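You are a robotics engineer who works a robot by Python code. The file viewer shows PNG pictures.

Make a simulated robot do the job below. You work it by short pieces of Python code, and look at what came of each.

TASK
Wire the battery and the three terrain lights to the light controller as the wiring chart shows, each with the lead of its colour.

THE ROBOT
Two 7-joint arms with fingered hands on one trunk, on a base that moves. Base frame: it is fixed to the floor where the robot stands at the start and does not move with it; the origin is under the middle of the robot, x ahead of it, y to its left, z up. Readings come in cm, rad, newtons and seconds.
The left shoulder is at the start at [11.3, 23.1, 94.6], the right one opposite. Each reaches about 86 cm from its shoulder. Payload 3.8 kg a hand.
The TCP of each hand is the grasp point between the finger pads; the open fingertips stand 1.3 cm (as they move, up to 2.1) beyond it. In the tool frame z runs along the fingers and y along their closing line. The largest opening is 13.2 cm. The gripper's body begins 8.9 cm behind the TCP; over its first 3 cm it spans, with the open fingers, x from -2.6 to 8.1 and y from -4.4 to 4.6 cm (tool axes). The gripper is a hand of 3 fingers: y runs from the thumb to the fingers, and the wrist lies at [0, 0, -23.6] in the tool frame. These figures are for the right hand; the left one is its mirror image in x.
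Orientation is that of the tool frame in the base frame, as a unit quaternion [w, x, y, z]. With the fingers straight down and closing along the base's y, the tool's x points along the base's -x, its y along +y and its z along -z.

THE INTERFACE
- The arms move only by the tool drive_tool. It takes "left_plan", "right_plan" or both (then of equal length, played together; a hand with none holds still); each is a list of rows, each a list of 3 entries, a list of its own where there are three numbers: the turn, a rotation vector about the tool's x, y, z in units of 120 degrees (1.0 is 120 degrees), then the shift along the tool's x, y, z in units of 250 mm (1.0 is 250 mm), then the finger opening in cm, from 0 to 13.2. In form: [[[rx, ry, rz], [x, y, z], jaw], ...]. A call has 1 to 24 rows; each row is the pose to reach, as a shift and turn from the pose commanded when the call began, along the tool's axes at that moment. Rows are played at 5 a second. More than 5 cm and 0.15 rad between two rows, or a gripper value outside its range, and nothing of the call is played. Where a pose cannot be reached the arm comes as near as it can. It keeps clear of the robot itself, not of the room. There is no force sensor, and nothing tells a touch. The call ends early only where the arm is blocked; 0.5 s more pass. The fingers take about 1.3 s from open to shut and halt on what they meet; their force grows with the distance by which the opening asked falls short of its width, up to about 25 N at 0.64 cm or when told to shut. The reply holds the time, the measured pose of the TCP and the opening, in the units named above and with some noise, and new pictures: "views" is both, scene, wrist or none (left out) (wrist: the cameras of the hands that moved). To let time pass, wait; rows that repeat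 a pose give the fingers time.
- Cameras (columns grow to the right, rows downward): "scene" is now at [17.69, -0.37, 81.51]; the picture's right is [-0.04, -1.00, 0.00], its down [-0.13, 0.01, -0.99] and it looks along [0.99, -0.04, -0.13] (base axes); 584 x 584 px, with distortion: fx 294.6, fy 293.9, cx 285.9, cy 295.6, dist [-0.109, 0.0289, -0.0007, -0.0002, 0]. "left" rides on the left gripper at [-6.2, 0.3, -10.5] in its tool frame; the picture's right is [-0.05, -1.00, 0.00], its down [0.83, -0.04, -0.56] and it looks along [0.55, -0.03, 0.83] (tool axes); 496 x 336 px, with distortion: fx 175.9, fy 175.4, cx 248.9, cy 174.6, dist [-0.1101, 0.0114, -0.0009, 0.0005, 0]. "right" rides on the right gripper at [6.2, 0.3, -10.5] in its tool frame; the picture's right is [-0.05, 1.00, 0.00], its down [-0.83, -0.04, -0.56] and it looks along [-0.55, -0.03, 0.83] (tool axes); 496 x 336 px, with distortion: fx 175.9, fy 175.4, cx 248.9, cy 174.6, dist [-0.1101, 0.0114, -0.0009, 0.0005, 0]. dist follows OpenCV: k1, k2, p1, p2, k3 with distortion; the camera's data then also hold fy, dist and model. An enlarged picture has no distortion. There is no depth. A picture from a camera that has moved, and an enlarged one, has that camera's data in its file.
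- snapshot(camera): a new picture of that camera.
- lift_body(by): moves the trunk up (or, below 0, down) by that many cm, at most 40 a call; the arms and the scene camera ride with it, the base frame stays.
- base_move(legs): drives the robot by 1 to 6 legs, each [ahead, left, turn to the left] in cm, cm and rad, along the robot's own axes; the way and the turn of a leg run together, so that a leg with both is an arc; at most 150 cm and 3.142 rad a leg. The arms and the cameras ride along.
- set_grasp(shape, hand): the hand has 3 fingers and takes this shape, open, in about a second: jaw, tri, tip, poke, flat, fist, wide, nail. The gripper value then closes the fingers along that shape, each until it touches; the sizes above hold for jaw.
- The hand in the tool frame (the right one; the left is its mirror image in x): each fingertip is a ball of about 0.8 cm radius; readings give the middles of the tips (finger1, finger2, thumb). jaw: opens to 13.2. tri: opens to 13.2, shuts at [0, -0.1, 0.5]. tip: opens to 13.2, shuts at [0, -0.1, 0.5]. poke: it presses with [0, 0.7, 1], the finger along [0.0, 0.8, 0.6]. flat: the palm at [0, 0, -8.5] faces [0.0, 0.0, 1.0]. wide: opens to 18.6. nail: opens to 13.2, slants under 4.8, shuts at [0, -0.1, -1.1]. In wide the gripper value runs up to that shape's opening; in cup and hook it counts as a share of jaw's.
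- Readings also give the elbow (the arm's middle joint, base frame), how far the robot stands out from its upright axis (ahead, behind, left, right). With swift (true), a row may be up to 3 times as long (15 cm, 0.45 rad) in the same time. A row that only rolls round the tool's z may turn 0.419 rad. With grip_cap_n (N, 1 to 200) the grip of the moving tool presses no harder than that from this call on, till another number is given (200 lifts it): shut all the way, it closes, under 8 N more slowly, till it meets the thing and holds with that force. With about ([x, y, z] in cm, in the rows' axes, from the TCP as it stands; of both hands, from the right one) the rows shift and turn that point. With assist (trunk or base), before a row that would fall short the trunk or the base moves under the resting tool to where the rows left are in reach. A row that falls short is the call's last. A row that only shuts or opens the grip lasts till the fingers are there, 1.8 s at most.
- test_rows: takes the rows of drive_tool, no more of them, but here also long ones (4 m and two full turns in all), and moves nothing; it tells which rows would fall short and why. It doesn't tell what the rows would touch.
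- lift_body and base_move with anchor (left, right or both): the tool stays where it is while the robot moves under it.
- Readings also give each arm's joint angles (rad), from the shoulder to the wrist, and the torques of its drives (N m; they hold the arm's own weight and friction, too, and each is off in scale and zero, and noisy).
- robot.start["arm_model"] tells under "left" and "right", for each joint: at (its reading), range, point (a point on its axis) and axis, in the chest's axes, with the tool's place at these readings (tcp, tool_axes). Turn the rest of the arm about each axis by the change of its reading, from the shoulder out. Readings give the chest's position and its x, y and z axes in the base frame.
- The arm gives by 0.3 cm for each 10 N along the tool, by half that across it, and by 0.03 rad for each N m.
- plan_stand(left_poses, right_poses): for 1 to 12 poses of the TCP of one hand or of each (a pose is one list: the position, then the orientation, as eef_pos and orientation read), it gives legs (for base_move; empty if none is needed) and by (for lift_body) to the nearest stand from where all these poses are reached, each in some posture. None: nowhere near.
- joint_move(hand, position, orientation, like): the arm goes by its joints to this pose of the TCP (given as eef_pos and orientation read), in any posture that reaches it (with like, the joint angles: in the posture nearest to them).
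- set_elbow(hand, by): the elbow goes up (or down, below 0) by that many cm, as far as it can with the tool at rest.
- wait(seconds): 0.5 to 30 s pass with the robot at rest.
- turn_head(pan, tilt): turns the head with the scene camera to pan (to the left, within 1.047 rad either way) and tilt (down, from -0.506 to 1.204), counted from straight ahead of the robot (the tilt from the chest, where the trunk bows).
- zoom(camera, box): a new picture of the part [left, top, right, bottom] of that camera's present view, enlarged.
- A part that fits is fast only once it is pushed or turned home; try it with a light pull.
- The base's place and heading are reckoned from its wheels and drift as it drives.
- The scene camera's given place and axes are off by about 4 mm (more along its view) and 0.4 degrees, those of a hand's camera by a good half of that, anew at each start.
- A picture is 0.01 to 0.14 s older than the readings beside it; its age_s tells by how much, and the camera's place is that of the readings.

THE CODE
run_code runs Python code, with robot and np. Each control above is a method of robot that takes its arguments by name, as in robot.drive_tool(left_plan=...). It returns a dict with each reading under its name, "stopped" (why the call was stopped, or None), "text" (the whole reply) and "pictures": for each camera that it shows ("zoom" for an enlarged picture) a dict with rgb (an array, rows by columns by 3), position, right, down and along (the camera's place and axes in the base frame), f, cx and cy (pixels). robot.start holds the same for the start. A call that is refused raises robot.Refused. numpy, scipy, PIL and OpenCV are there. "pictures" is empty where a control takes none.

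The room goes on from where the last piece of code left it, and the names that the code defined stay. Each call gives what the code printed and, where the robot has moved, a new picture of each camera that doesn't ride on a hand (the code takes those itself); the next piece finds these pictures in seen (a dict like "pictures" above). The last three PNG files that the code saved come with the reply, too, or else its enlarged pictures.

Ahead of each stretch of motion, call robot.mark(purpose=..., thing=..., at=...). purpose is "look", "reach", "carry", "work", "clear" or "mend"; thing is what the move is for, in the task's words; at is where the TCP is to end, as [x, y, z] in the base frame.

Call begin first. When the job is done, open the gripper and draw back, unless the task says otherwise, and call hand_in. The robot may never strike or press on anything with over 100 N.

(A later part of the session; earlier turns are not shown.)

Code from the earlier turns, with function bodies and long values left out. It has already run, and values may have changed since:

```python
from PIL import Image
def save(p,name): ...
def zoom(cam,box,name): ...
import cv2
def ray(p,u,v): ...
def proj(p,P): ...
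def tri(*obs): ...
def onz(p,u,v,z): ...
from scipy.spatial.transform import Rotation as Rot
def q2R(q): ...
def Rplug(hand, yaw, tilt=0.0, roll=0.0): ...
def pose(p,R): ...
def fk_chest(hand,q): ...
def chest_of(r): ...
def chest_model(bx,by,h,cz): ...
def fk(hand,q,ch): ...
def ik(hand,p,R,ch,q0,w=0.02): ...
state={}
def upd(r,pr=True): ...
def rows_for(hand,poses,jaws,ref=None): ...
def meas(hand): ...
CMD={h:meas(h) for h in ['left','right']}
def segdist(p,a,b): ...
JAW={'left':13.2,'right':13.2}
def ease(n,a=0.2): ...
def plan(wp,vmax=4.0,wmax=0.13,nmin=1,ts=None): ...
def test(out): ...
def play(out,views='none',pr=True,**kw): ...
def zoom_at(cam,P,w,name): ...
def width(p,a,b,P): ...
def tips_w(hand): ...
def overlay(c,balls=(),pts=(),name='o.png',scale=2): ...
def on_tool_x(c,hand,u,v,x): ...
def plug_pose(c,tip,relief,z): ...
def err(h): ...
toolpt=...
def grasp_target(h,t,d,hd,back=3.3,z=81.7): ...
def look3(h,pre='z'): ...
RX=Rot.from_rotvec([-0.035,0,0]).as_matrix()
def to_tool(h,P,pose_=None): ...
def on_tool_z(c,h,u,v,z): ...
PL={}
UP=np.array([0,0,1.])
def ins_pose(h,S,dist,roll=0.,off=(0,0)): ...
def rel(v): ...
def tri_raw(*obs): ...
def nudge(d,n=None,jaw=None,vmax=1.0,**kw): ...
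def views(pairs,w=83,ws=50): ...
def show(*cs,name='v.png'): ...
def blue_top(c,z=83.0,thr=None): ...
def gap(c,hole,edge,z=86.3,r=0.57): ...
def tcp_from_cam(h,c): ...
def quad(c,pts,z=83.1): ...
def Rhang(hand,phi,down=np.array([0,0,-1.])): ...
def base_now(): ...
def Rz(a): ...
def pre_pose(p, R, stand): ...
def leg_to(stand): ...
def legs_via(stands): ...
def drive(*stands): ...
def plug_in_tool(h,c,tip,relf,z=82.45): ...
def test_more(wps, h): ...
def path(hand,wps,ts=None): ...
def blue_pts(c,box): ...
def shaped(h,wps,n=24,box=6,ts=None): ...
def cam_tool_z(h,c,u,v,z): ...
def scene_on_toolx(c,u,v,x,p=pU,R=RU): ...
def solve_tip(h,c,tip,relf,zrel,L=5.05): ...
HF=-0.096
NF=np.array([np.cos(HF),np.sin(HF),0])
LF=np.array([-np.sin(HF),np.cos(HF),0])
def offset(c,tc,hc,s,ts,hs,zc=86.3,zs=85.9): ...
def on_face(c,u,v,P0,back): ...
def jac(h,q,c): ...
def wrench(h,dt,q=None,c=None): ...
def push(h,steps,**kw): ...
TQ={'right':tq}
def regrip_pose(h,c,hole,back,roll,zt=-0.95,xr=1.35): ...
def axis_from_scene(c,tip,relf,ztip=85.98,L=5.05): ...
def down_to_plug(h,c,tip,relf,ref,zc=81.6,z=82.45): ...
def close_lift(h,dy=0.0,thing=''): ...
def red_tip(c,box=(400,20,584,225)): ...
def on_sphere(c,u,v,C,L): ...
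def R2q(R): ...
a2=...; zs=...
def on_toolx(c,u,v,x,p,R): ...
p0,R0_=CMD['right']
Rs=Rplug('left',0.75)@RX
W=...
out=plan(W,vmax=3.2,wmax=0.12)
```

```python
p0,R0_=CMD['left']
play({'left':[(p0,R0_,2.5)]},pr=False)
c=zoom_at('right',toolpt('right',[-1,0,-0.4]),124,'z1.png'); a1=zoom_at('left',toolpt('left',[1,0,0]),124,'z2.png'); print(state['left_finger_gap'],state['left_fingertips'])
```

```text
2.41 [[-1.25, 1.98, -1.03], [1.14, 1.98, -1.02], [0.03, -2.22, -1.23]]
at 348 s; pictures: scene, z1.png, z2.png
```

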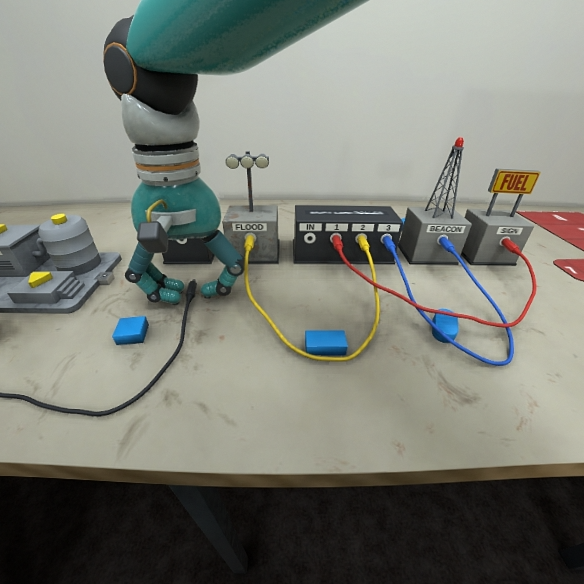

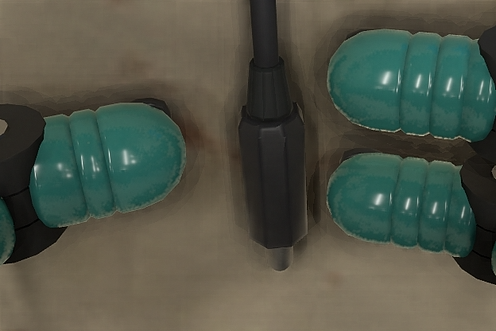

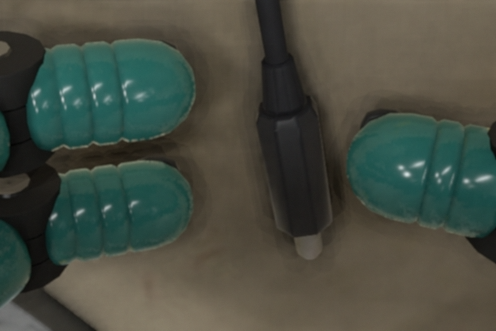

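```python
W={}
for h,cc,tip,relf,ref in [('right',c,(281,270),(266,62),(-3.0,-0.2)),('left',a1,(310,258),(277,58),(2.95,-0.37))]:
    p,R_,a,b,at,bt=plug_in_tool(h,cc,tip,relf,82.45); d=(a-b)/np.linalg.norm(a-b); hd=np.arctan2(d[1],d[0]); print(h,at.round(2),bt.round(2),np.linalg.norm(a-b).round(2),round(hd,3))
    R=Rplug(h,hd)@RX; sh=a-R@np.array([ref[0],ref[1],-0.85])-p; print(' shift',sh.round(2),'err',err(h).round(2))
    p1=CMD[h][0]+[sh[0],sh[1],-0.1]; p2=p1.copy(); p2[2]=81.52-err(h)[2]*0.5
    W[h]=[(p1,R,JAW[h]),(p2,R,JAW[h])]; TQ[h]=np.array(state[h+'_joint torques'])
robot.mark(purpose='mend',thing='black lead, both plugs taken afresh',at=[float(x) for x in W['right'][-1][0]])
r=play(plan(W,vmax=0.6,wmax=0.08,nmin=3,ts={'right':[0.6,1],'left':[0.6,1]}),pr=False)
c=zoom_at('right',toolpt('right',[-1,0,-0.8]),124,'z1.png'); a1=zoom_at('left',toolpt('left',[1,0,-0.8]),124,'z2.png')
for h,cc in [('right',c),('left',a1)]: print(h,meas(h)[0],'cam',tcp_from_cam(h,cc)[0],'F',wrench(h,np.array(state[h+'_joint torques'])-TQ[h])[2],state[h+'_fingertips'])
```

```text
right [-3.7   0.15 -0.43] [ 1.08  0.08 -0.45] 4.78 0.017
 shift [ 0.69  0.32 -0.39] err [ 0.1  -0.05 -0.24]
left [ 3.43 -1.42  0.08] [-1.12 -0.39  0.12] 4.67 0.974
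 shift [ 0.21  0.71 -0.97] err [-0.04 -0.13 -0.08]
right [105.2  -21.62  81.71] cam [105.237 -21.488  81.598] F [ 0.23  0.78 -4.13] [[1.19, 1.93, -1.02], [-1.19, 1.94, -1.06], [0.03, -2.13, -1.27]]
left [96.65  4.66 81.66] cam [96.59   4.643 81.648] F [ 0.61 -0.42 -3.6 ] [[-1.25, 1.98, -1.03], [1.14, 1.98, -1.02], [0.03, -2.22, -1.23]]
at 349 s; pictures: scene, z1.png, z2.png
```

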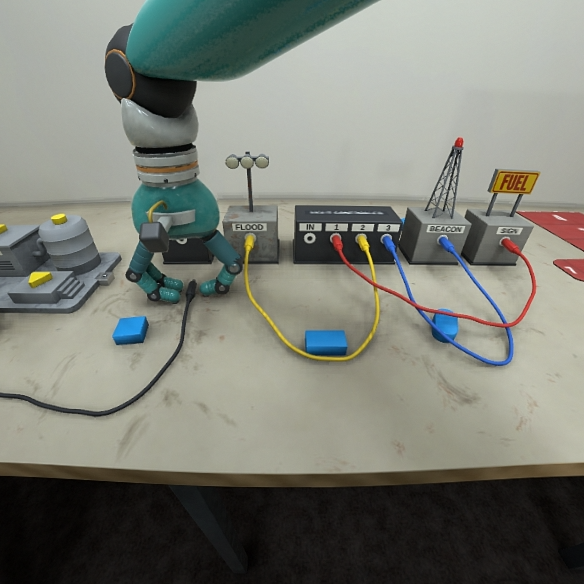

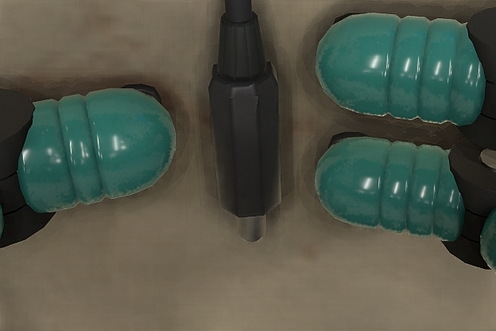

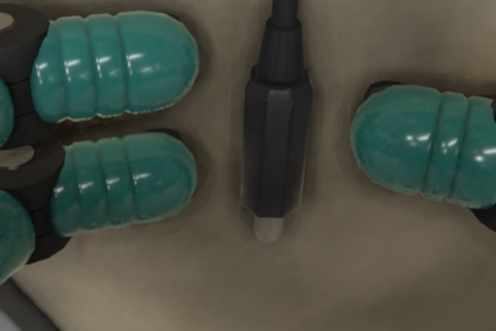

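```python
rows={}
for h,cc,tip,relf,sx in [('right',c,(254,241),(239,17),-1),('left',a1,(266,241),(285,21),1)]:
    a_=cam_tool_z(h,cc,*tip,-0.85); b_=cam_tool_z(h,cc,*relf,-0.85); print(h,a_.round(2),b_.round(2),np.linalg.norm(a_-b_).round(2))
    m=(a_+b_)/2; dx=m[0]-sx*0.78; print(' shift along tool x',round(dx,2))
    p0,R0_=CMD[h]; p1=p0+R0_[:,0]*np.clip(dx,-0.35,0.35); rows[h]=[(p1,R0_,JAW[h]),(p1,R0_,0.0),(p1,R0_,0.0)]
r=play(rows,grip_cap_n=5,pr=False); print(state['right_finger_gap'],state['left_finger_gap'])
if max(state['right_finger_gap'],state['left_finger_gap'])>0.95:
    r=play({h:rows[h][-1:] for h in rows},pr=False); print(state['right_finger_gap'],state['left_finger_gap'])
robot.mark(purpose='carry',thing='black lead',at=[105.0,-21.6,85.0])
r=play({'right':[(CMD['right'][0]+[0,0,z],CMD['right'][1],0) for z in [0.3,0.9,1.7,2.5,3.3]],'left':[(CMD['left'][0]+[0,0,z],CMD['left'][1],0) for z in [0.3,0.7,1.2,1.6,1.8]]},pr=False)
print(state['right_finger_gap'],state['right_fingertips'],state['left_finger_gap'],state['left_fingertips'])
c=zoom_at('right',toolpt('right',[-1,0,-0.7]),124,'z1.png'); a1=zoom_at('left',toolpt('left',[1,0,-0.7]),124,'z2.png')
```

```text
right [-2.92 -0.13 -0.85] [ 1.8  -0.12 -0.85] 4.72
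 shift along tool x 0.22
left [ 2.91 -0.36 -0.85] [-1.75 -0.38 -0.85] 4.66
 shift along tool x -0.2
0.68 0.87
0.6 [[1.19, 1.04, -1.05], [-1.25, 0.91, -1.02], [0.03, -1.37, -1.26]] 0.53 [[-1.25, 0.85, -1.07], [1.28, 0.85, -1.1], [-0.09, -1.46, -1.23]]
at 352 s; pictures: scene, z1.png, z2.png
```

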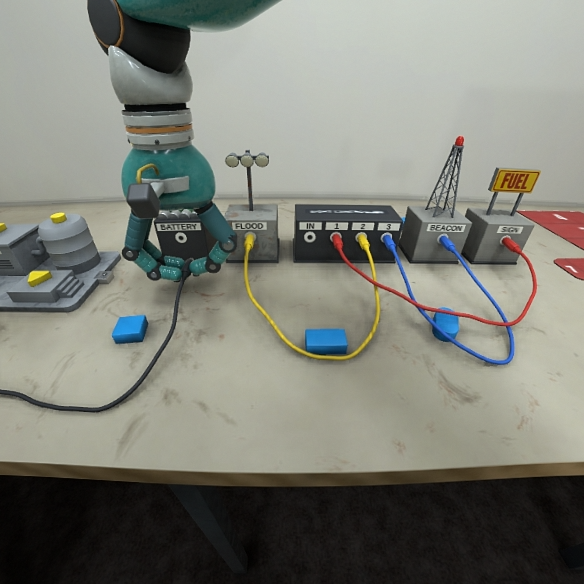

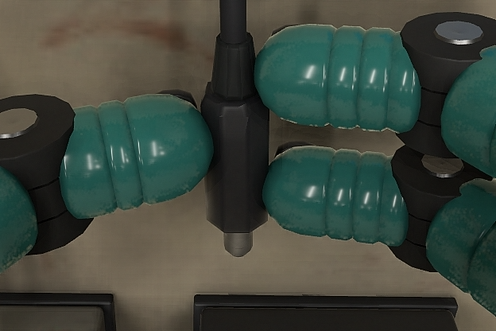

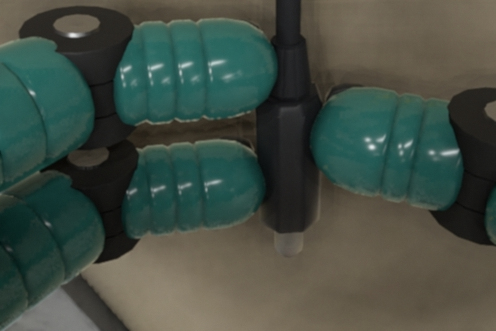

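```python
a_,d_,b_=solve_tip('right',c,(238,256),(232,35),-0.85,L=4.6); print(a_,d_,b_); PL['right']=(a_,d_)
a_,d_,b_=solve_tip('left',a1,(289,257),(290,41),-0.85,L=4.6); print(a_,d_,b_); PL['left']=(a_,d_)
SI=np.array([111.6,-37.5,86.3]); SB=np.array([113.15,-19.35,86.25])
pI,RI=ins_pose('right',SI,1.8,-0.32); print(pI)
W={'right':[(np.array([104.6,-27,91.5]),Rplug('right',-0.15,0.15,-0.08),0),(np.array([105.3,-35,92.5]),Rplug('right',-0.25,0.15,-0.22),0),(pI+[-0.2,0.1,2.8],RI,0),(pI,RI,0)],
   'left':[(np.array([94.8,0.8,83.7]),Rplug('left',1.08)@RX,0),(np.array([93.2,-4.5,83.8]),Rplug('left',1.2)@RX,0),(np.array([93.1,-4.8,83.8]),Rplug('left',1.2)@RX,0),(np.array([93.1,-4.8,83.8]),Rplug('left',1.2)@RX,0)]}
ts=[0.32,0.62,0.85,1]
out=plan(W,vmax=2.2,wmax=0.1,ts={'right':ts,'left':ts})
if test(out):
    robot.mark(purpose='carry',thing='black lead, plug for IN',at=[float(x) for x in pI])
    r=play(out)
    c,s=views([('right',SI-NF*1.0)],w=110,ws=70); show(c,s)
```

```text
[-2.957 -0.431 -0.989] [-0.999 -0.041 -0.03 ] [ 1.637 -0.24  -0.85 ]
[ 3.113 -0.668 -0.958] [ 0.997 -0.068 -0.023] [-1.475 -0.356 -0.85 ]
[106.822 -37.031  85.35 ]
19 rows: every row is in reach
left fingertips at the last pose, as now bent (base frame): [[93.3, -6.3, 85.0], [94.2, -4.0, 85.0], [91.6, -4.3, 85.0]]
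right fingertips at the last pose, as now bent (base frame): [[105.8, -35.6, 86.1], [108.2, -35.8, 85.9], [106.9, -37.9, 86.9]]
left [92.91, -4.95, 84.0] plugdir [ 0.364  0.931 -0.001] z [ 0.031 -0.013 -0.999] gap 0.53 q [1.381, 1.396, -1.573, 2.208, 1.34, -1.122, 0.881] elb [81.0, 19.81, 120.46]
right [106.99, -37.19, 85.25] plugdir [ 0.997 -0.068 -0.036] z [-0.055 -0.312 -0.948] gap 0.59 q [1.822, 0.255, -1.862, 0.974, 1.824, -1.415, -0.567] elb [88.68, -49.6, 119.26]
t 355.8 stopped None base [55.68, -29.41, -0.09] chest [54.51, -28.91, 117.66]
right err [ 0.17 -0.16 -0.1 ] [-0.002 -0.006 -0.002] tips [[1.19, 1.04, -1.05], [-1.25, 0.91, -1.02], [0.03, -1.37, -1.26]]
left err [-0.19 -0.15  0.2 ] [-0.     0.002 -0.002] tips [[-1.25, 0.85, -1.07], [1.28, 0.85, -1.1], [-0.09, -1.46, -1.23]]
at 356 s; pictures: scene, v.png
```

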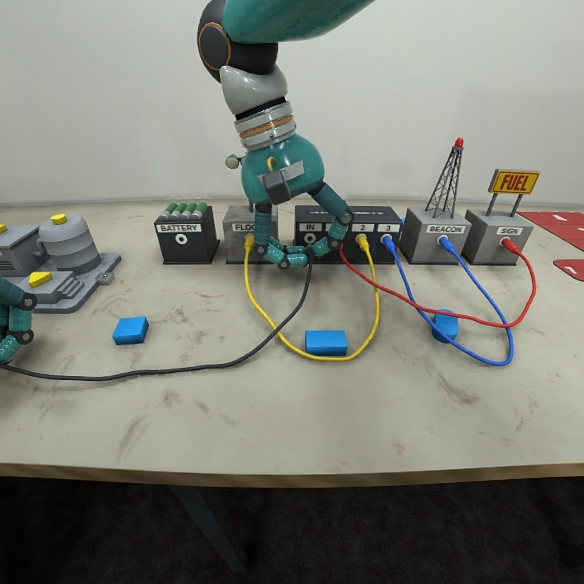

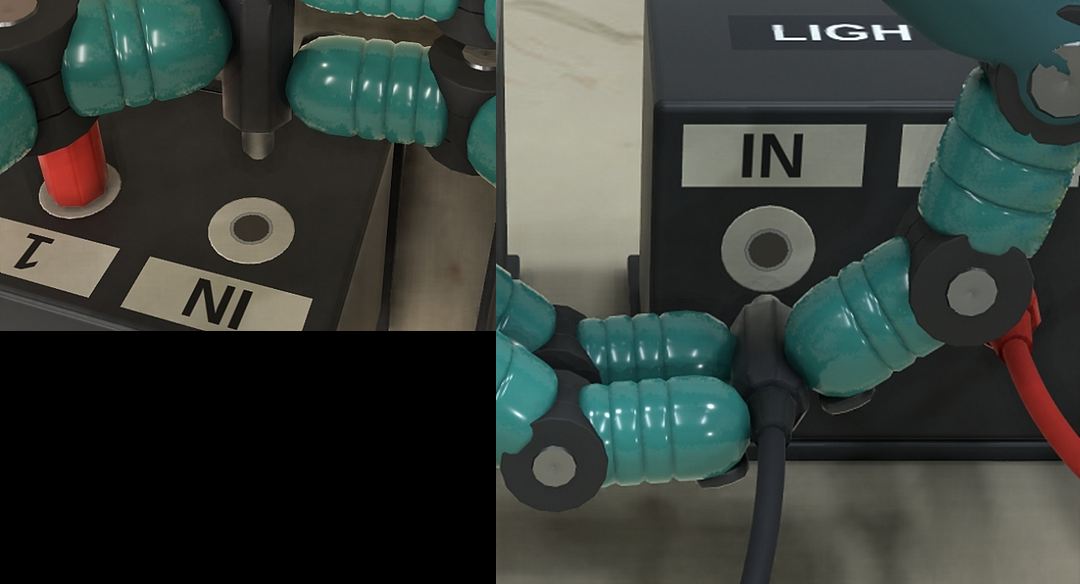

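```python
print(offset(c,(256,158),(251,228),s,(270,295),(272,248)))
print(axis_from_scene(s,(270,302),(275,431),ztip=85.98,L=4.55))
s2=zoom_at('scene',SI-NF*2.3-UP*0.5,50,'z2.png')
cl=zoom_at('scene',np.array([112,-31,95]),120,'z1.png')
```

```text
same-height [ 1.76 -0.15  0.  ] hole [111.45 -37.47  86.3 ]
  same-height [ 1.71 -0.13  0.  ] hole [111.72 -37.4   85.9 ]
[ 1.79 -0.15 -0.03]
[ 0.998 -0.046 -0.073]
at 356 s; pictures: z2.png, z1.png
```

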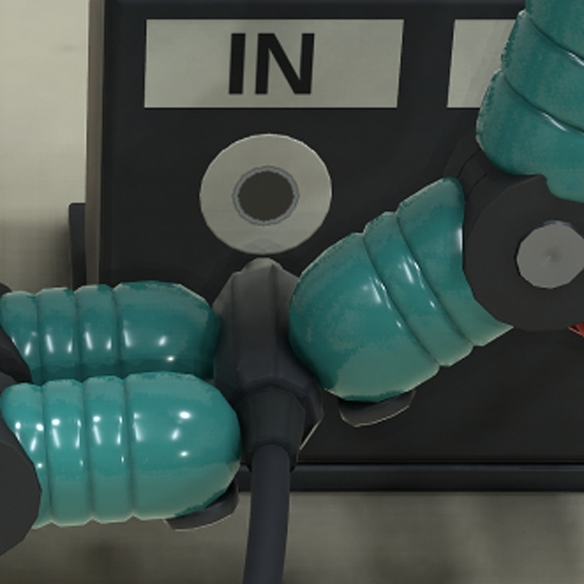

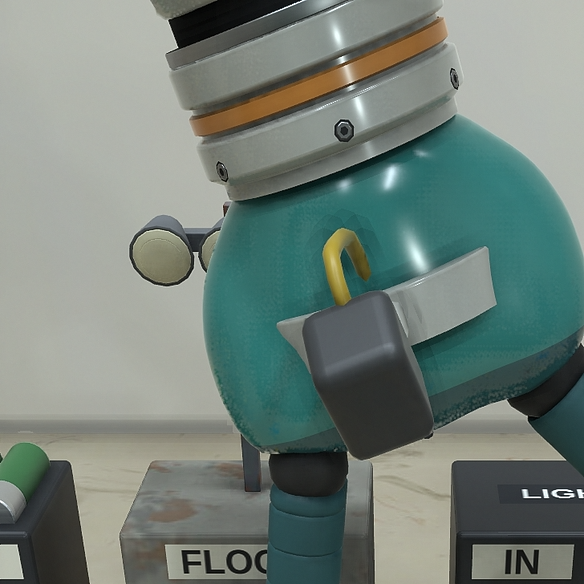

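```python
print('lamp right',tri((zs,331,101),(a2,471,301)))
print('lamp faces at x=',[ (x, (lambda o,d:(o+d*(x-o[0])/d[0]).round(1))(*ray(zs,331,101))) for x in (113,114,115)])
p,R=meas('right'); print('palm front after 2.7 cm',[(p+NF*2.7+R@np.array([-2.8,y,z])).round(1) for y,z in [(0,-11),(3,-12),(2,-14)]])
print(a2['position'])
```

```text
lamp right (array([114.85, -31.18,  95.53]), [0.06, 0.06])
lamp faces at x= [(113, array([113. , -31.2,  95.9])), (114, array([114. , -31.2,  95.7])), (115, array([115. , -31.2,  95.5]))]
palm front after 2.7 cm [array([113.1, -34.2,  95.6]), array([113.3, -31.1,  95.6]), array([113.3, -31.4,  97.8])]
[ 92.98 -36.06 114.35]
at 356 s; pictures: none, as the robot has not moved
```

```python
cr=zoom_at('right',toolpt('right',[-1,0,-0.7]),124,'z1.png')
Hh=onz(c,251,228,86.3); s3=dict(s2); s3['position']=np.array(s2['position'])+(Hh-onz(s2,266,196,85.9))
T,e=tri((c,256,158),(s3,262,258)); print('tip top',rel(Hh-T),e)
```

```text
tip top [ 1.88 -0.18 -0.13] [0.02, 0.02]
at 356 s; pictures: z1.png
```

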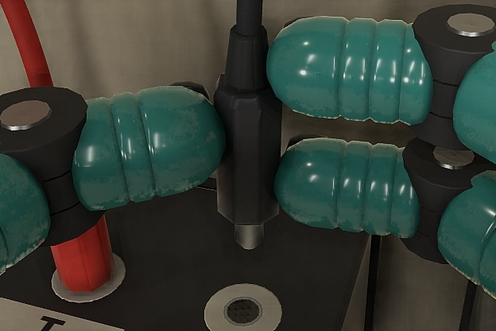

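```python
RINGS=[(0,0.18),(0.12,0.28),(0.9,0.28),(0.9,0.52),(1.05,0.63),(3.4,0.63),(3.55,0.52),(3.55,0.42),(4.55,0.3)]
def overlay(cam,tip,d,scale=2,box=None,col=(255,255,0)):
    im=cv2.resize((255*(cam['rgb']/255.)**0.6).astype(np.uint8),None,fx=scale,fy=scale,interpolation=cv2.INTER_CUBIC)
    e1=np.cross(UP,d); e1/=np.linalg.norm(e1); e2=np.cross(d,e1)
    for s_,r_ in RINGS:
        P=np.array([(proj(cam,tip-d*s_+r_*(e1*np.cos(t)+e2*np.sin(t)))+0.5)*scale for t in np.linspace(0,2*np.pi,40)])
        cv2.polylines(im,[P.round().astype(np.int32)],True,col,1)
    if box: im=im[box[1]*scale:box[3]*scale,box[0]*scale:box[2]*scale]
    return im
X,e=tri((cr,249,36),(s3,270,450)); print('relief',rel(Hh-X),e)
tip=Hh-NF*1.86+LF*0.16-UP*0.06; d=(tip-X)/np.linalg.norm(tip-X); print(rel(d*10)/10,np.linalg.norm(tip-X))
A=overlay(cr,tip,d,3,(170,0,330,280)); B=overlay(s3,tip,d,3,(190,220,350,500)); Image.fromarray(np.hstack([A,B])).save('v.png')
```

```text
relief [ 6.24 -0.34 -0.13] [0.01, 0.01]
[ 0.998 -0.042 -0.043] 4.389592290526167
at 356 s; pictures: v.png
```

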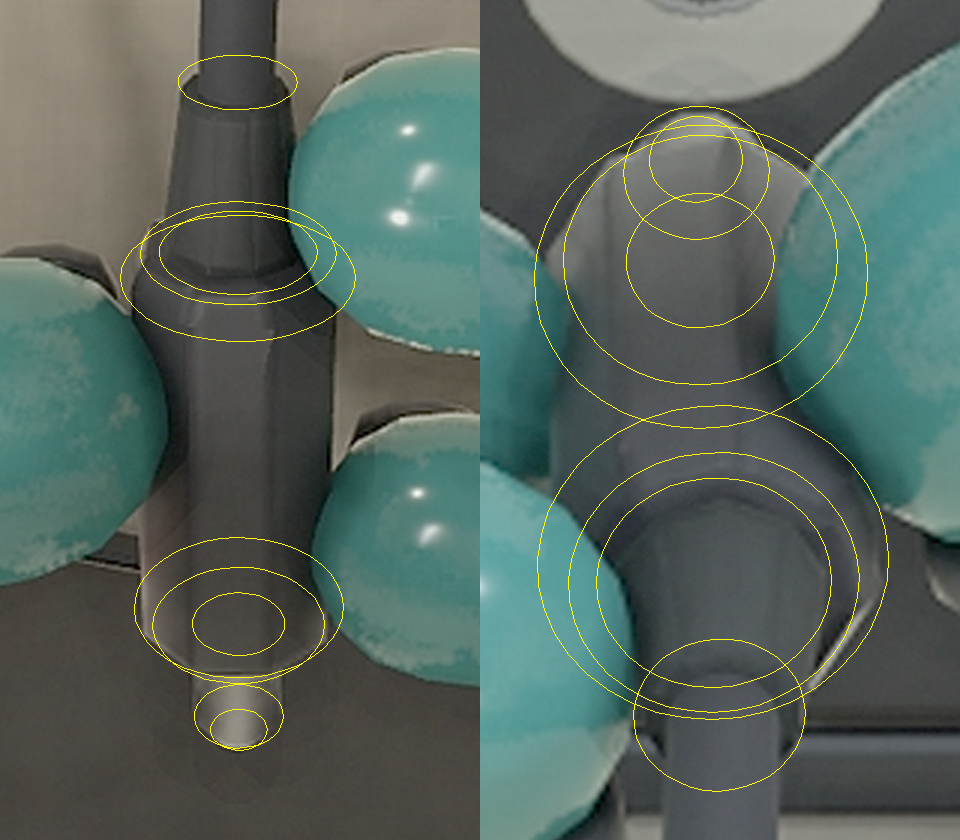

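```python
def square(h,shift,yaw,pitch,tipt):
    p0,R0_=CMD[h]; t=p0+R0_@tipt; M=Rot.from_rotvec(UP*yaw-LF*pitch).as_matrix(); R=M@R0_
    return t+NF*shift[0]+LF*shift[1]+UP*shift[2]-R@tipt,R
p,R=square('right',(1.42,-0.17,0.08),0.035,0.025,PL['right'][0])
robot.mark(purpose='work',thing='black lead, plug into IN',at=[109.5,-37.5,85.4])
TQ['right']=np.array(state['right_joint torques'])
r=play(plan({'right':[(p,R,0)]},vmax=0.8),pr=False)
c=zoom_at('right',Hh-NF*1.6,110,'z1.png'); s2=zoom_at('scene',SI-NF*1.5-UP*0.5,50,'z2.png')
print(meas('right')[0],rel(err('right')),state['right_finger_gap'],wrench('right',np.array(state['right_joint torques'])-TQ['right'])[2])
```

```text
[108.26 -37.48  85.29] [ 0.03 -0.03 -0.07] 0.64 [ 0.14 -0.51  0.82]
at 357 s; pictures: scene, z1.png, z2.png
```

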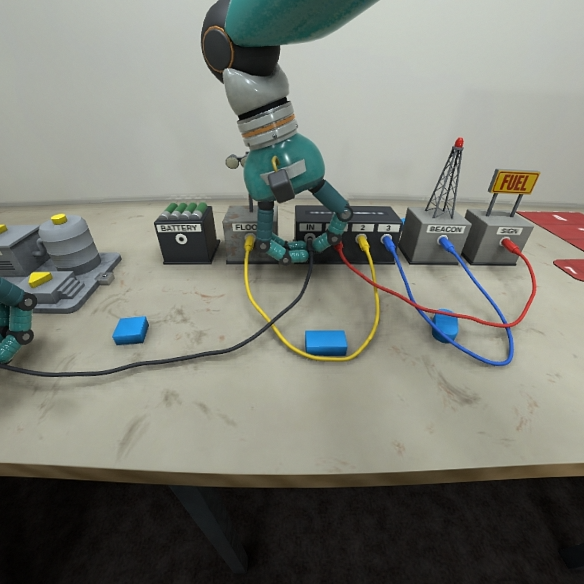

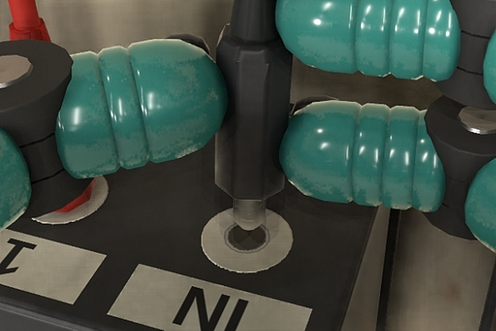

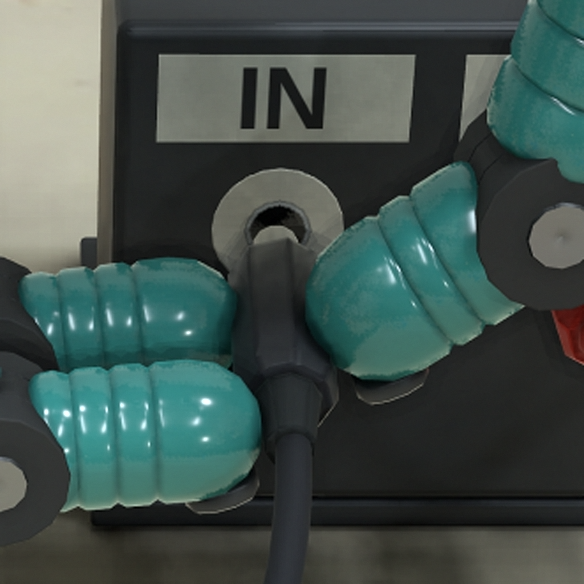

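```python
print(offset(c,(249,229),(247,237),s2,(275,226),(278,229)))
Hh=onz(c,247,237,86.3); s3=dict(s2); s3['position']=np.array(s2['position'])+(Hh-onz(s2,278,229,85.9))
RINGS=[(0,0.16),(0.12,0.27),(0.9,0.27),(0.9,0.47),(1.05,0.58),(3.3,0.58),(3.45,0.47),(3.45,0.37),(4.45,0.27)]
tip=Hh-NF*0.5+LF*0.04-UP*0.0; d=NF
A=overlay(c,tip,d,3,(170,0,330,290)); B=overlay(s3,tip,d,3,(200,190,360,480)); Image.fromarray(np.hstack([A,B])).save('v.png')
```

```text
same-height [ 0.2  -0.04  0.  ] hole [111.51 -37.56  86.3 ]
  same-height [-0.08 -0.03  0.  ] hole [111.71 -37.39  85.9 ]
[ 0.44 -0.1  -0.24]
at 357 s; pictures: v.png
```

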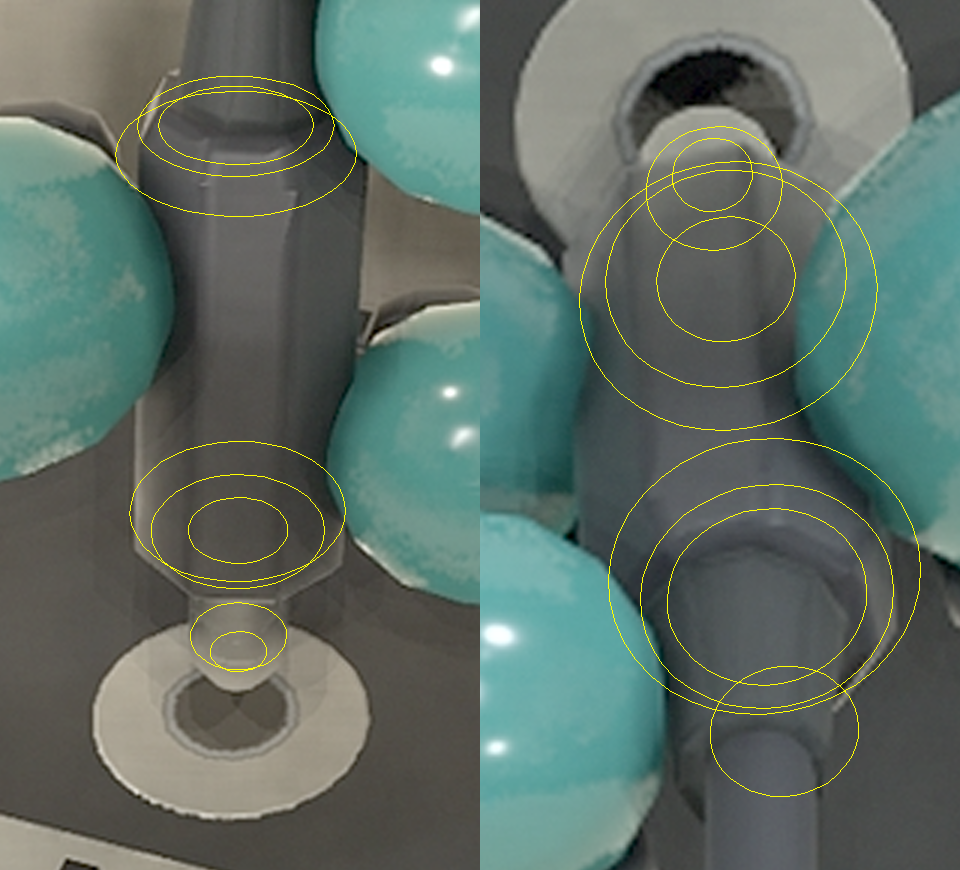

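```python
TQ['right']=np.array(state['right_joint torques'])
push('right',[(0.2,-0.07,0),(0.5,-0.07,0),(0.85,-0.07,0.02)])
c=zoom_at('right',Hh-NF*1.6,124,'z1.png'); s2=zoom_at('scene',SI-NF*1.5-UP*0.5,50,'z2.png')
```

```text
right [108.97 -37.64  85.27] err [-0.1  -0.06 -0.11] F [ 4.43 -0.27 -0.68] gap 0.64 None
at 358 s; pictures: scene, z1.png, z2.png
```

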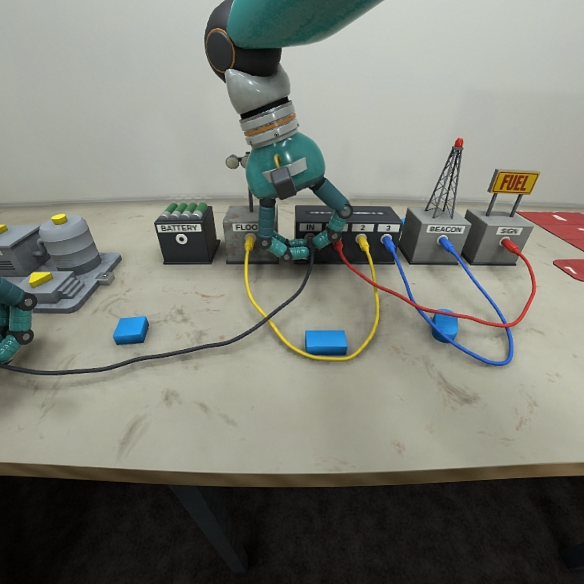

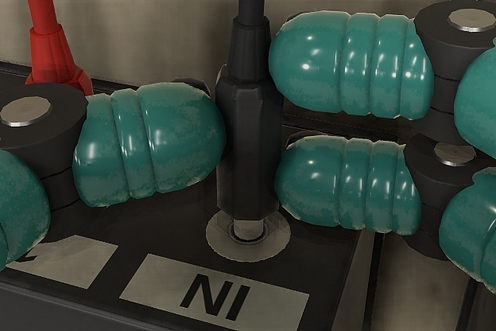

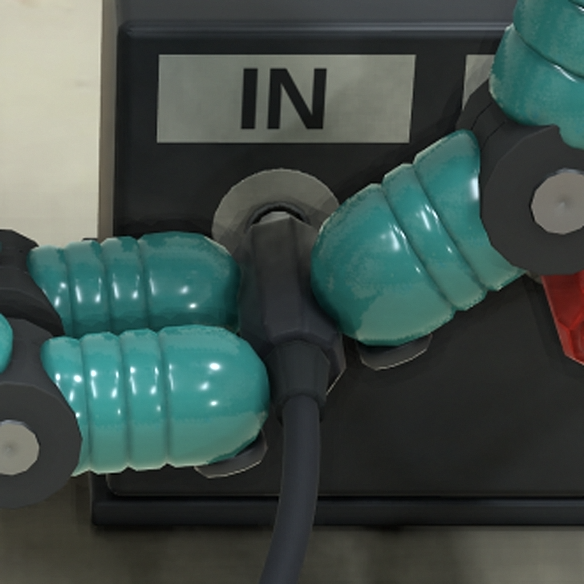

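```python
print(gap(c,(248,231),(248,219),r=0.47))
push('right',[(0.1,0,0),(0.35,0,0.02),(0.6,0,0.04),(0.85,0,0.05),(1.1,0,0.05)],grip_cap_n=10)
c=zoom_at('right',Hh-NF*1.6,124,'z1.png'); s2=zoom_at('scene',SI-NF*1.5-UP*0.5,50,'z2.png')
```

```text
(array([ 0.75, -0.17, -0.47]), array([111.5 , -37.56,  86.3 ]))
right [109.68 -37.6   85.4 ] err [-0.5   0.05 -0.03] F [11.16  0.73 -1.72] gap 0.52 None
at 359 s; pictures: scene, z1.png, z2.png
```

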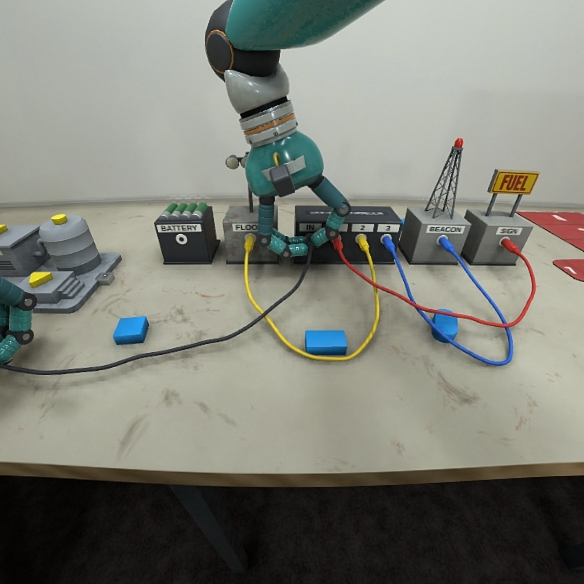

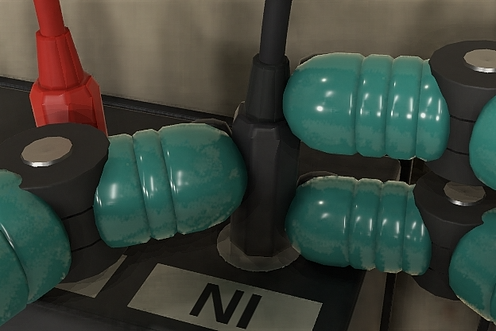

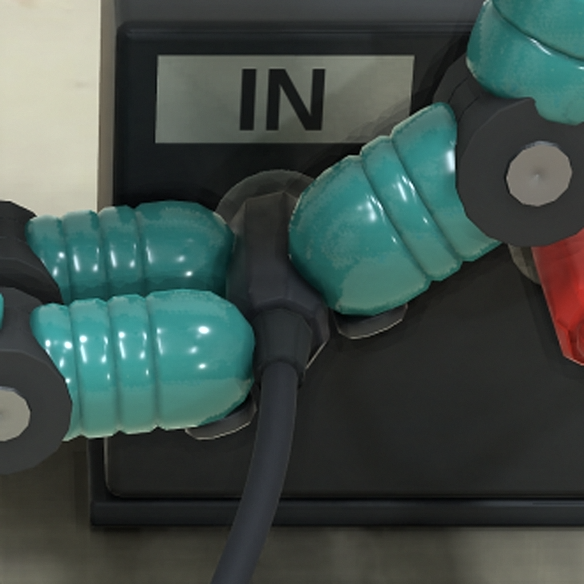

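```python
g_,hole=gap(c,(258,240),(259,256),r=0.47); print(g_,hole,rel(hole-onz(c,272,64,86.3+0.25)))
push('right',[(0.12,0,0)])
push('right',[(-0.45,0,0),(-0.92,0,-0.02)])
c=zoom_at('right',Hh-NF*1.6,124,'z1.png'); s2=zoom_at('scene',SI-NF*1.5-UP*0.5,50,'z2.png')
```

```text
[ 0.06 -0.19 -0.47] [111.57 -37.4   86.3 ] [ 3.72 -0.32 -0.25]
right [109.71 -37.61  85.43] err [-0.59  0.05  0.  ] F [14.48  1.25 -1.3 ] gap 0.52 None
right [109.6  -37.64  85.5 ] err [0.23 0.   0.09] F [-1.49 -1.32  0.45] gap 0.54 None
at 360 s; pictures: scene, z1.png, z2.png
```

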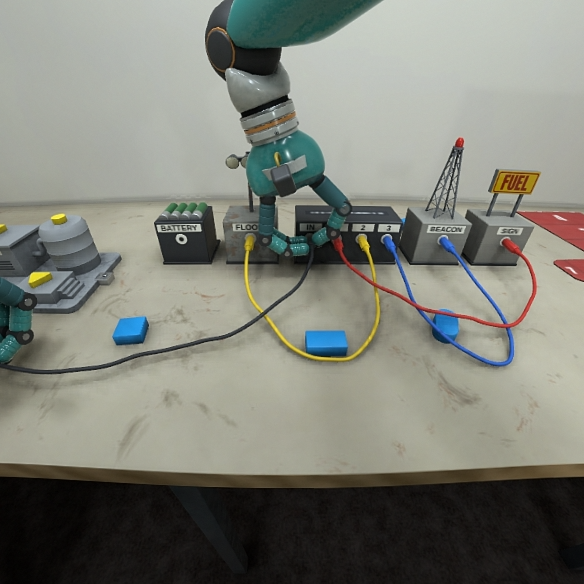

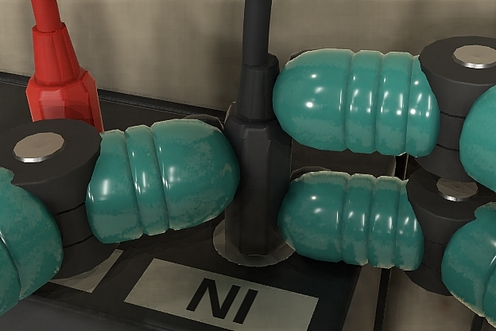

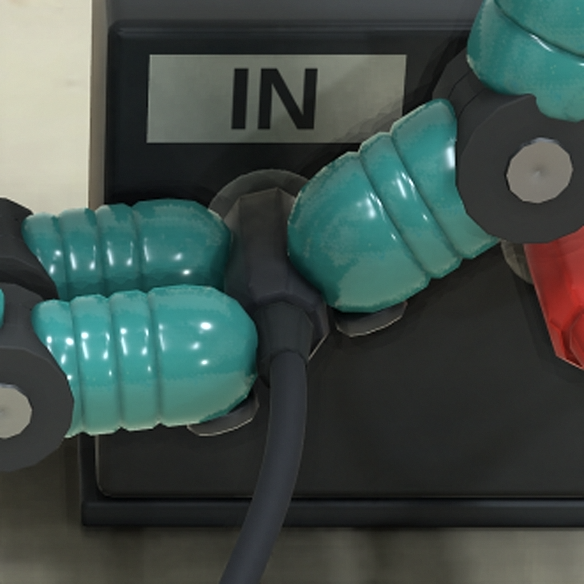

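```python
robot.mark(purpose='clear',thing='black lead, plug in IN',at=[94,-50,106])
p0,R0_=CMD['right']
play({'right':[(p0+NF*0.12,R0_,2.0)]},pr=False)
p0,R0_=CMD['right']; upz=-R0_[:,2]
a1=zoom_at('left',toolpt('left',[1,0,-0.7]),124,'z2.png'); print(state['left_finger_gap'])
pI,RI=ins_pose('left',SB,1.8,-0.04); print(pI)
W={'right':[(p0+upz*2.8-NF*0.9,R0_,2.0),(p0+np.array([-5,-2,9]),Rplug('right',HF,0,-0.18),2.3),(np.array([99,-46,102.]),Rplug('right',HF),2.3),(np.array([94,-51,106.]),Rplug('right',HF),2.3),(np.array([94,-51,106.]),Rplug('right',HF),2.3)],
   'left':[(np.array([92.6,-8,88.5]),Rplug('left',1.15,0.15),0),(np.array([94.5,-15,95.]),Rplug('left',0.8,0.35),0),(np.array([101,-22,95.]),Rplug('left',0.25,0.3),0),(np.array([106.8,-21,88.8]),Rplug('left',0.0,0.05),0),(pI,RI,0)]}
ts=[0.16,0.36,0.6,0.85,1]
out=plan(W,vmax=3.0,wmax=0.135,ts={'right':ts,'left':ts}); test(out)
print([round(float(np.linalg.norm(a[0]-b[0])),1) for a,b in zip(out['left'],out['right'])])
print([round(float(np.linalg.norm(a[0]-[108,-37.3,86])),1) for a in out['left']])
```

```text
0.51
[108.153 -19.361  85.385]
24 rows: every row is in reach
left fingertips at the last pose, as now bent (base frame): [[106.7, -20.1, 86.4], [109.1, -20.5, 86.4], [108.3, -18.0, 86.5]]
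right fingertips at the last pose, as now bent (base frame): [[93.0, -49.0, 106.9], [95.4, -49.2, 107.0], [93.8, -52.9, 107.1]]
[36.6, 36.2, 35.6, 34.7, 33.5, 32.1, 30.4, 28.7, 27.0, 25.6, 24.4, 23.7, 24.0, 25.2, 27.4, 30.2, 33.2, 35.7, 37.2, 38.3, 39.2, 39.8, 40.2, 40.3]
[35.8, 35.6, 35.2, 34.6, 33.7, 32.6, 31.2, 29.7, 28.1, 26.3, 24.0, 21.8, 20.0, 19.0, 18.4, 17.6, 17.0, 16.6, 16.6, 16.9, 17.3, 17.6, 17.9, 18.0]
at 361 s; pictures: scene, z2.png
```

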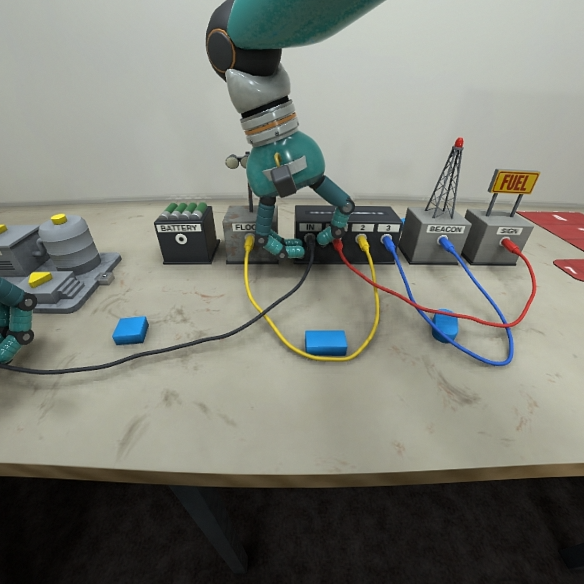

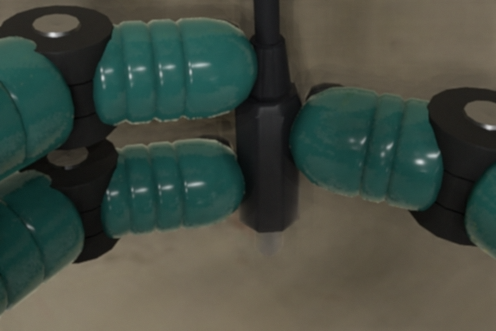

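```python
robot.mark(purpose='carry',thing='black lead, plug for BATTERY',at=[float(x) for x in pI])
r=play(out,grip_cap_n=5)
c=zoom_at('left',SB-NF*2.8,140,'z1.png'); s2=zoom_at('scene',SB-NF*2.6-UP*0.5,60,'z2.png')
```

```text
left [107.99, -19.43, 85.39] plugdir [ 0.987 -0.162 -0.021] z [-0.027 -0.034 -0.999] gap 0.47 q [1.546, 0.817, -1.487, 1.449, 1.62, -1.281, -0.707] elb [91.61, 4.49, 116.91]
right [93.95, -51.04, 106.0] plugdir [ 0.995 -0.096  0.002] z [ 0.002 -0.002 -1.   ] gap 2.29 q [2.149, 1.243, -1.728, 2.0, 1.997, -1.372, -0.471] elb [75.89, -74.24, 134.46]
t 366.3 stopped None base [55.68, -29.41, -0.09] chest [54.54, -28.91, 117.46]
right err [-0.05 -0.04  0.  ] [-0.002 -0.002 -0.   ] tips [[1.26, 1.85, -1.07], [-1.23, 1.91, -1.09], [0.06, -2.01, -1.3]]
left err [-0.16 -0.07  0.01] [ 0.003 -0.     0.002] tips [[-1.24, 0.84, -1.07], [1.26, 0.82, -0.99], [-0.09, -1.46, -1.23]]
at 366 s; pictures: scene, z1.png, z2.png
```

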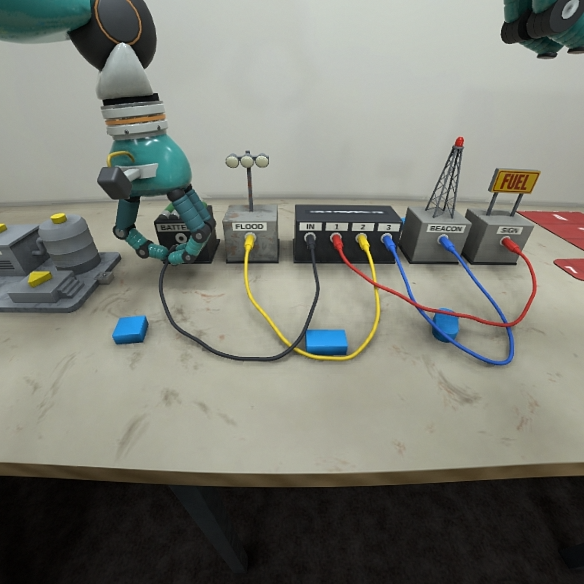

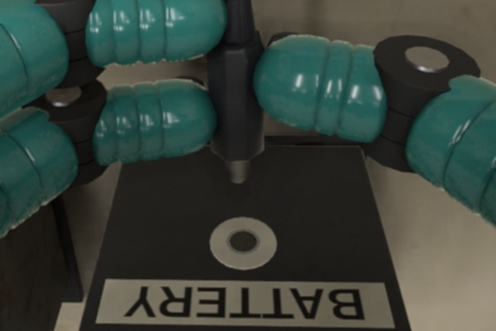

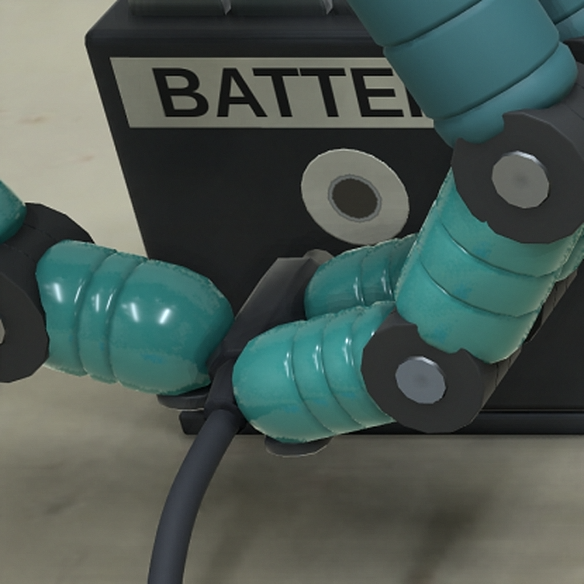

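```python
print(offset(c,(239,183),(243,241),s2,(321,250),(356,197),zc=86.25))
cl=zoom_at('left',toolpt('left',[1,0,-0.7]),124,'z1.png')
Hh=onz(c,243,241,86.25); s3=dict(s2); s3['position']=np.array(s2['position'])+(Hh-onz(s2,356,197,85.9))
T,e=tri((c,239,183),(s3,321,250)); print('tip top',rel(Hh-T),e,Hh)
```

```text
same-height [1.84 0.1  0.  ] hole [112.85 -19.36  86.25]
  same-height [ 1.73 -0.    0.  ] hole [113.34 -19.41  85.9 ]
[ 1.96  0.1  -0.12]
tip top [ 1.95  0.1  -0.12] [0.0, 0.0] [112.85 -19.36  86.25]
at 366 s; pictures: z1.png
```

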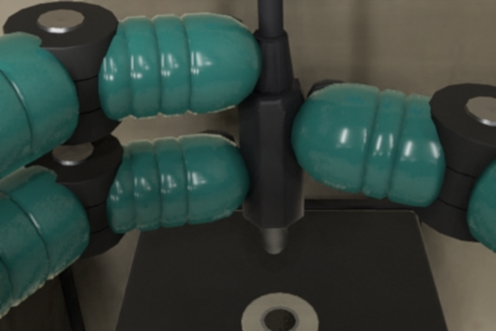

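```python
X,e=tri((cl,271,36),(s3,223,414)); print('relief',rel(Hh-X),e)
tip=Hh-NF*1.88-LF*0.1-UP*0.1; d=(tip-X)/np.linalg.norm(tip-X); print(rel(d*10)/10,np.linalg.norm(tip-X))
A=overlay(cl,tip,d,3,(190,0,350,280)); B=overlay(s3,tip,d,3,(180,200,380,480)); Image.fromarray(np.hstack([A,B])).save('v.png')
```

```text
relief [ 6.38  0.15 -0.01] [0.03, 0.03]
[ 1.     0.012 -0.024] 4.50641275051015
at 366 s; pictures: v.png
```

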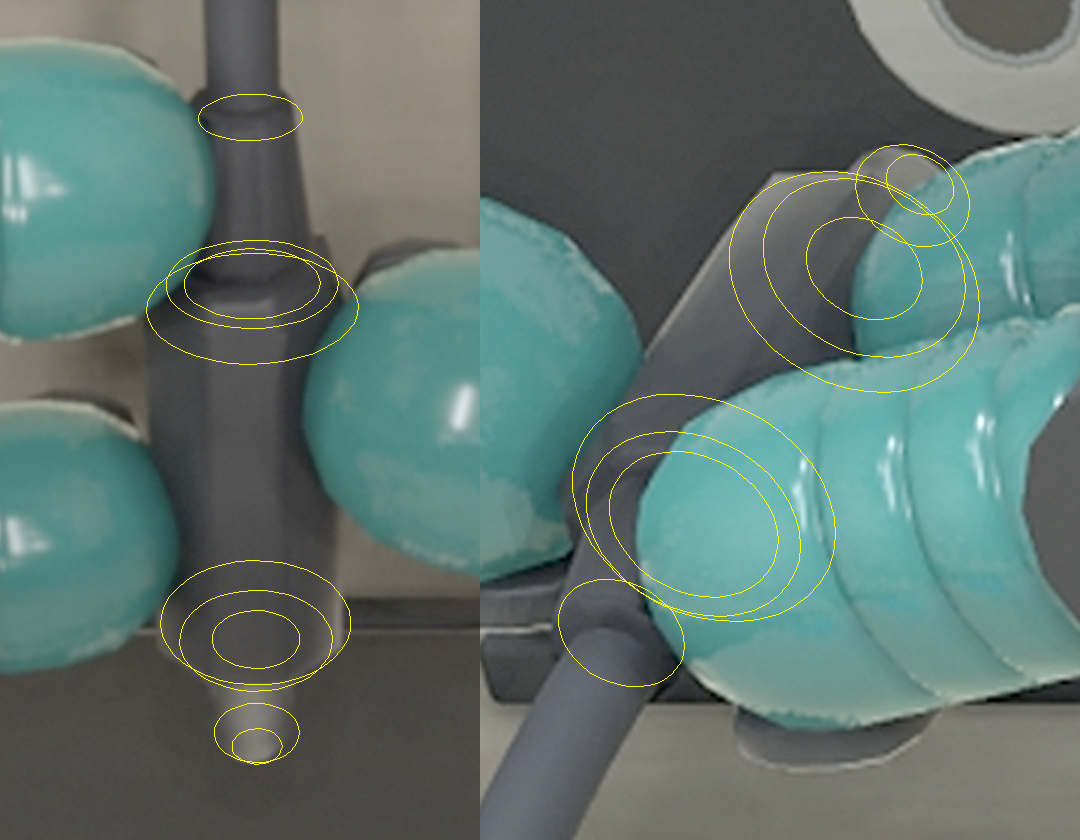

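```python
robot.mark(purpose='work',thing='black lead, plug into BATTERY',at=[110.9,-19.5,85.5])
r=nudge({'left':(1.48,0.07,0.1)},pr=False,vmax=0.8)
c=zoom_at('left',Hh-NF*1.4,100,'z1.png'); s2=zoom_at('scene',SB-NF*1.4-UP*0.5,50,'z2.png'); print(meas('left')[0],rel(err('left')),state['left_finger_gap'])
```

```text
[109.39 -19.54  85.44] [-0.23 -0.13 -0.04] 0.47
at 367 s; pictures: scene, z1.png, z2.png
```

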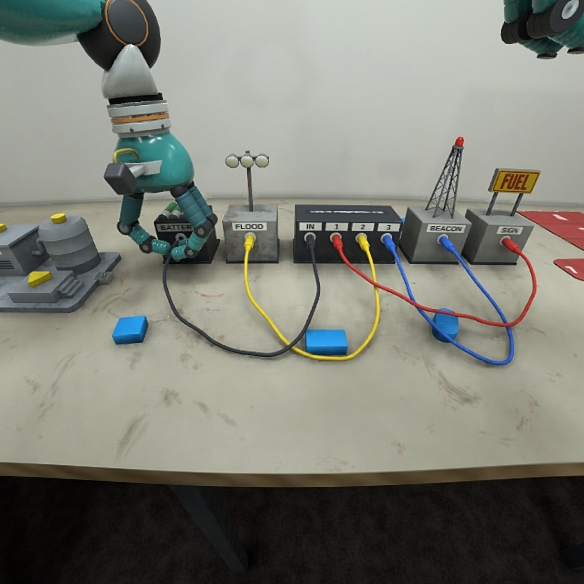

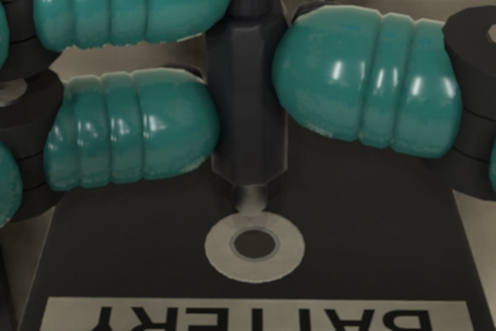

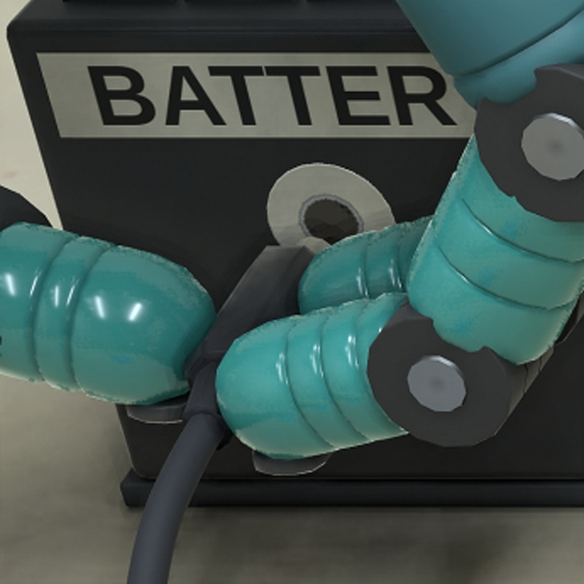

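```python
print(offset(c,(251,215),(254,243),s2,(316,237),(331,218),zc=86.25))
Hh=onz(c,254,243,86.25); s3=dict(s2); s3['position']=np.array(s2['position'])+(Hh-onz(s2,331,218,85.9))
tip=Hh-NF*0.6-LF*0.04-UP*0.14; d=NF
A=overlay(c,tip,d,3,(180,0,330,290)); B=overlay(s3,tip,d,3,(180,170,380,460)); Image.fromarray(np.hstack([A,B])).save('v.png')
```

```text
same-height [0.59 0.05 0.  ] hole [113.07 -19.27  86.25]
  same-height [ 0.53 -0.03  0.  ] hole [113.43 -19.37  85.9 ]
[ 0.68  0.04 -0.08]
at 367 s; pictures: v.png
```

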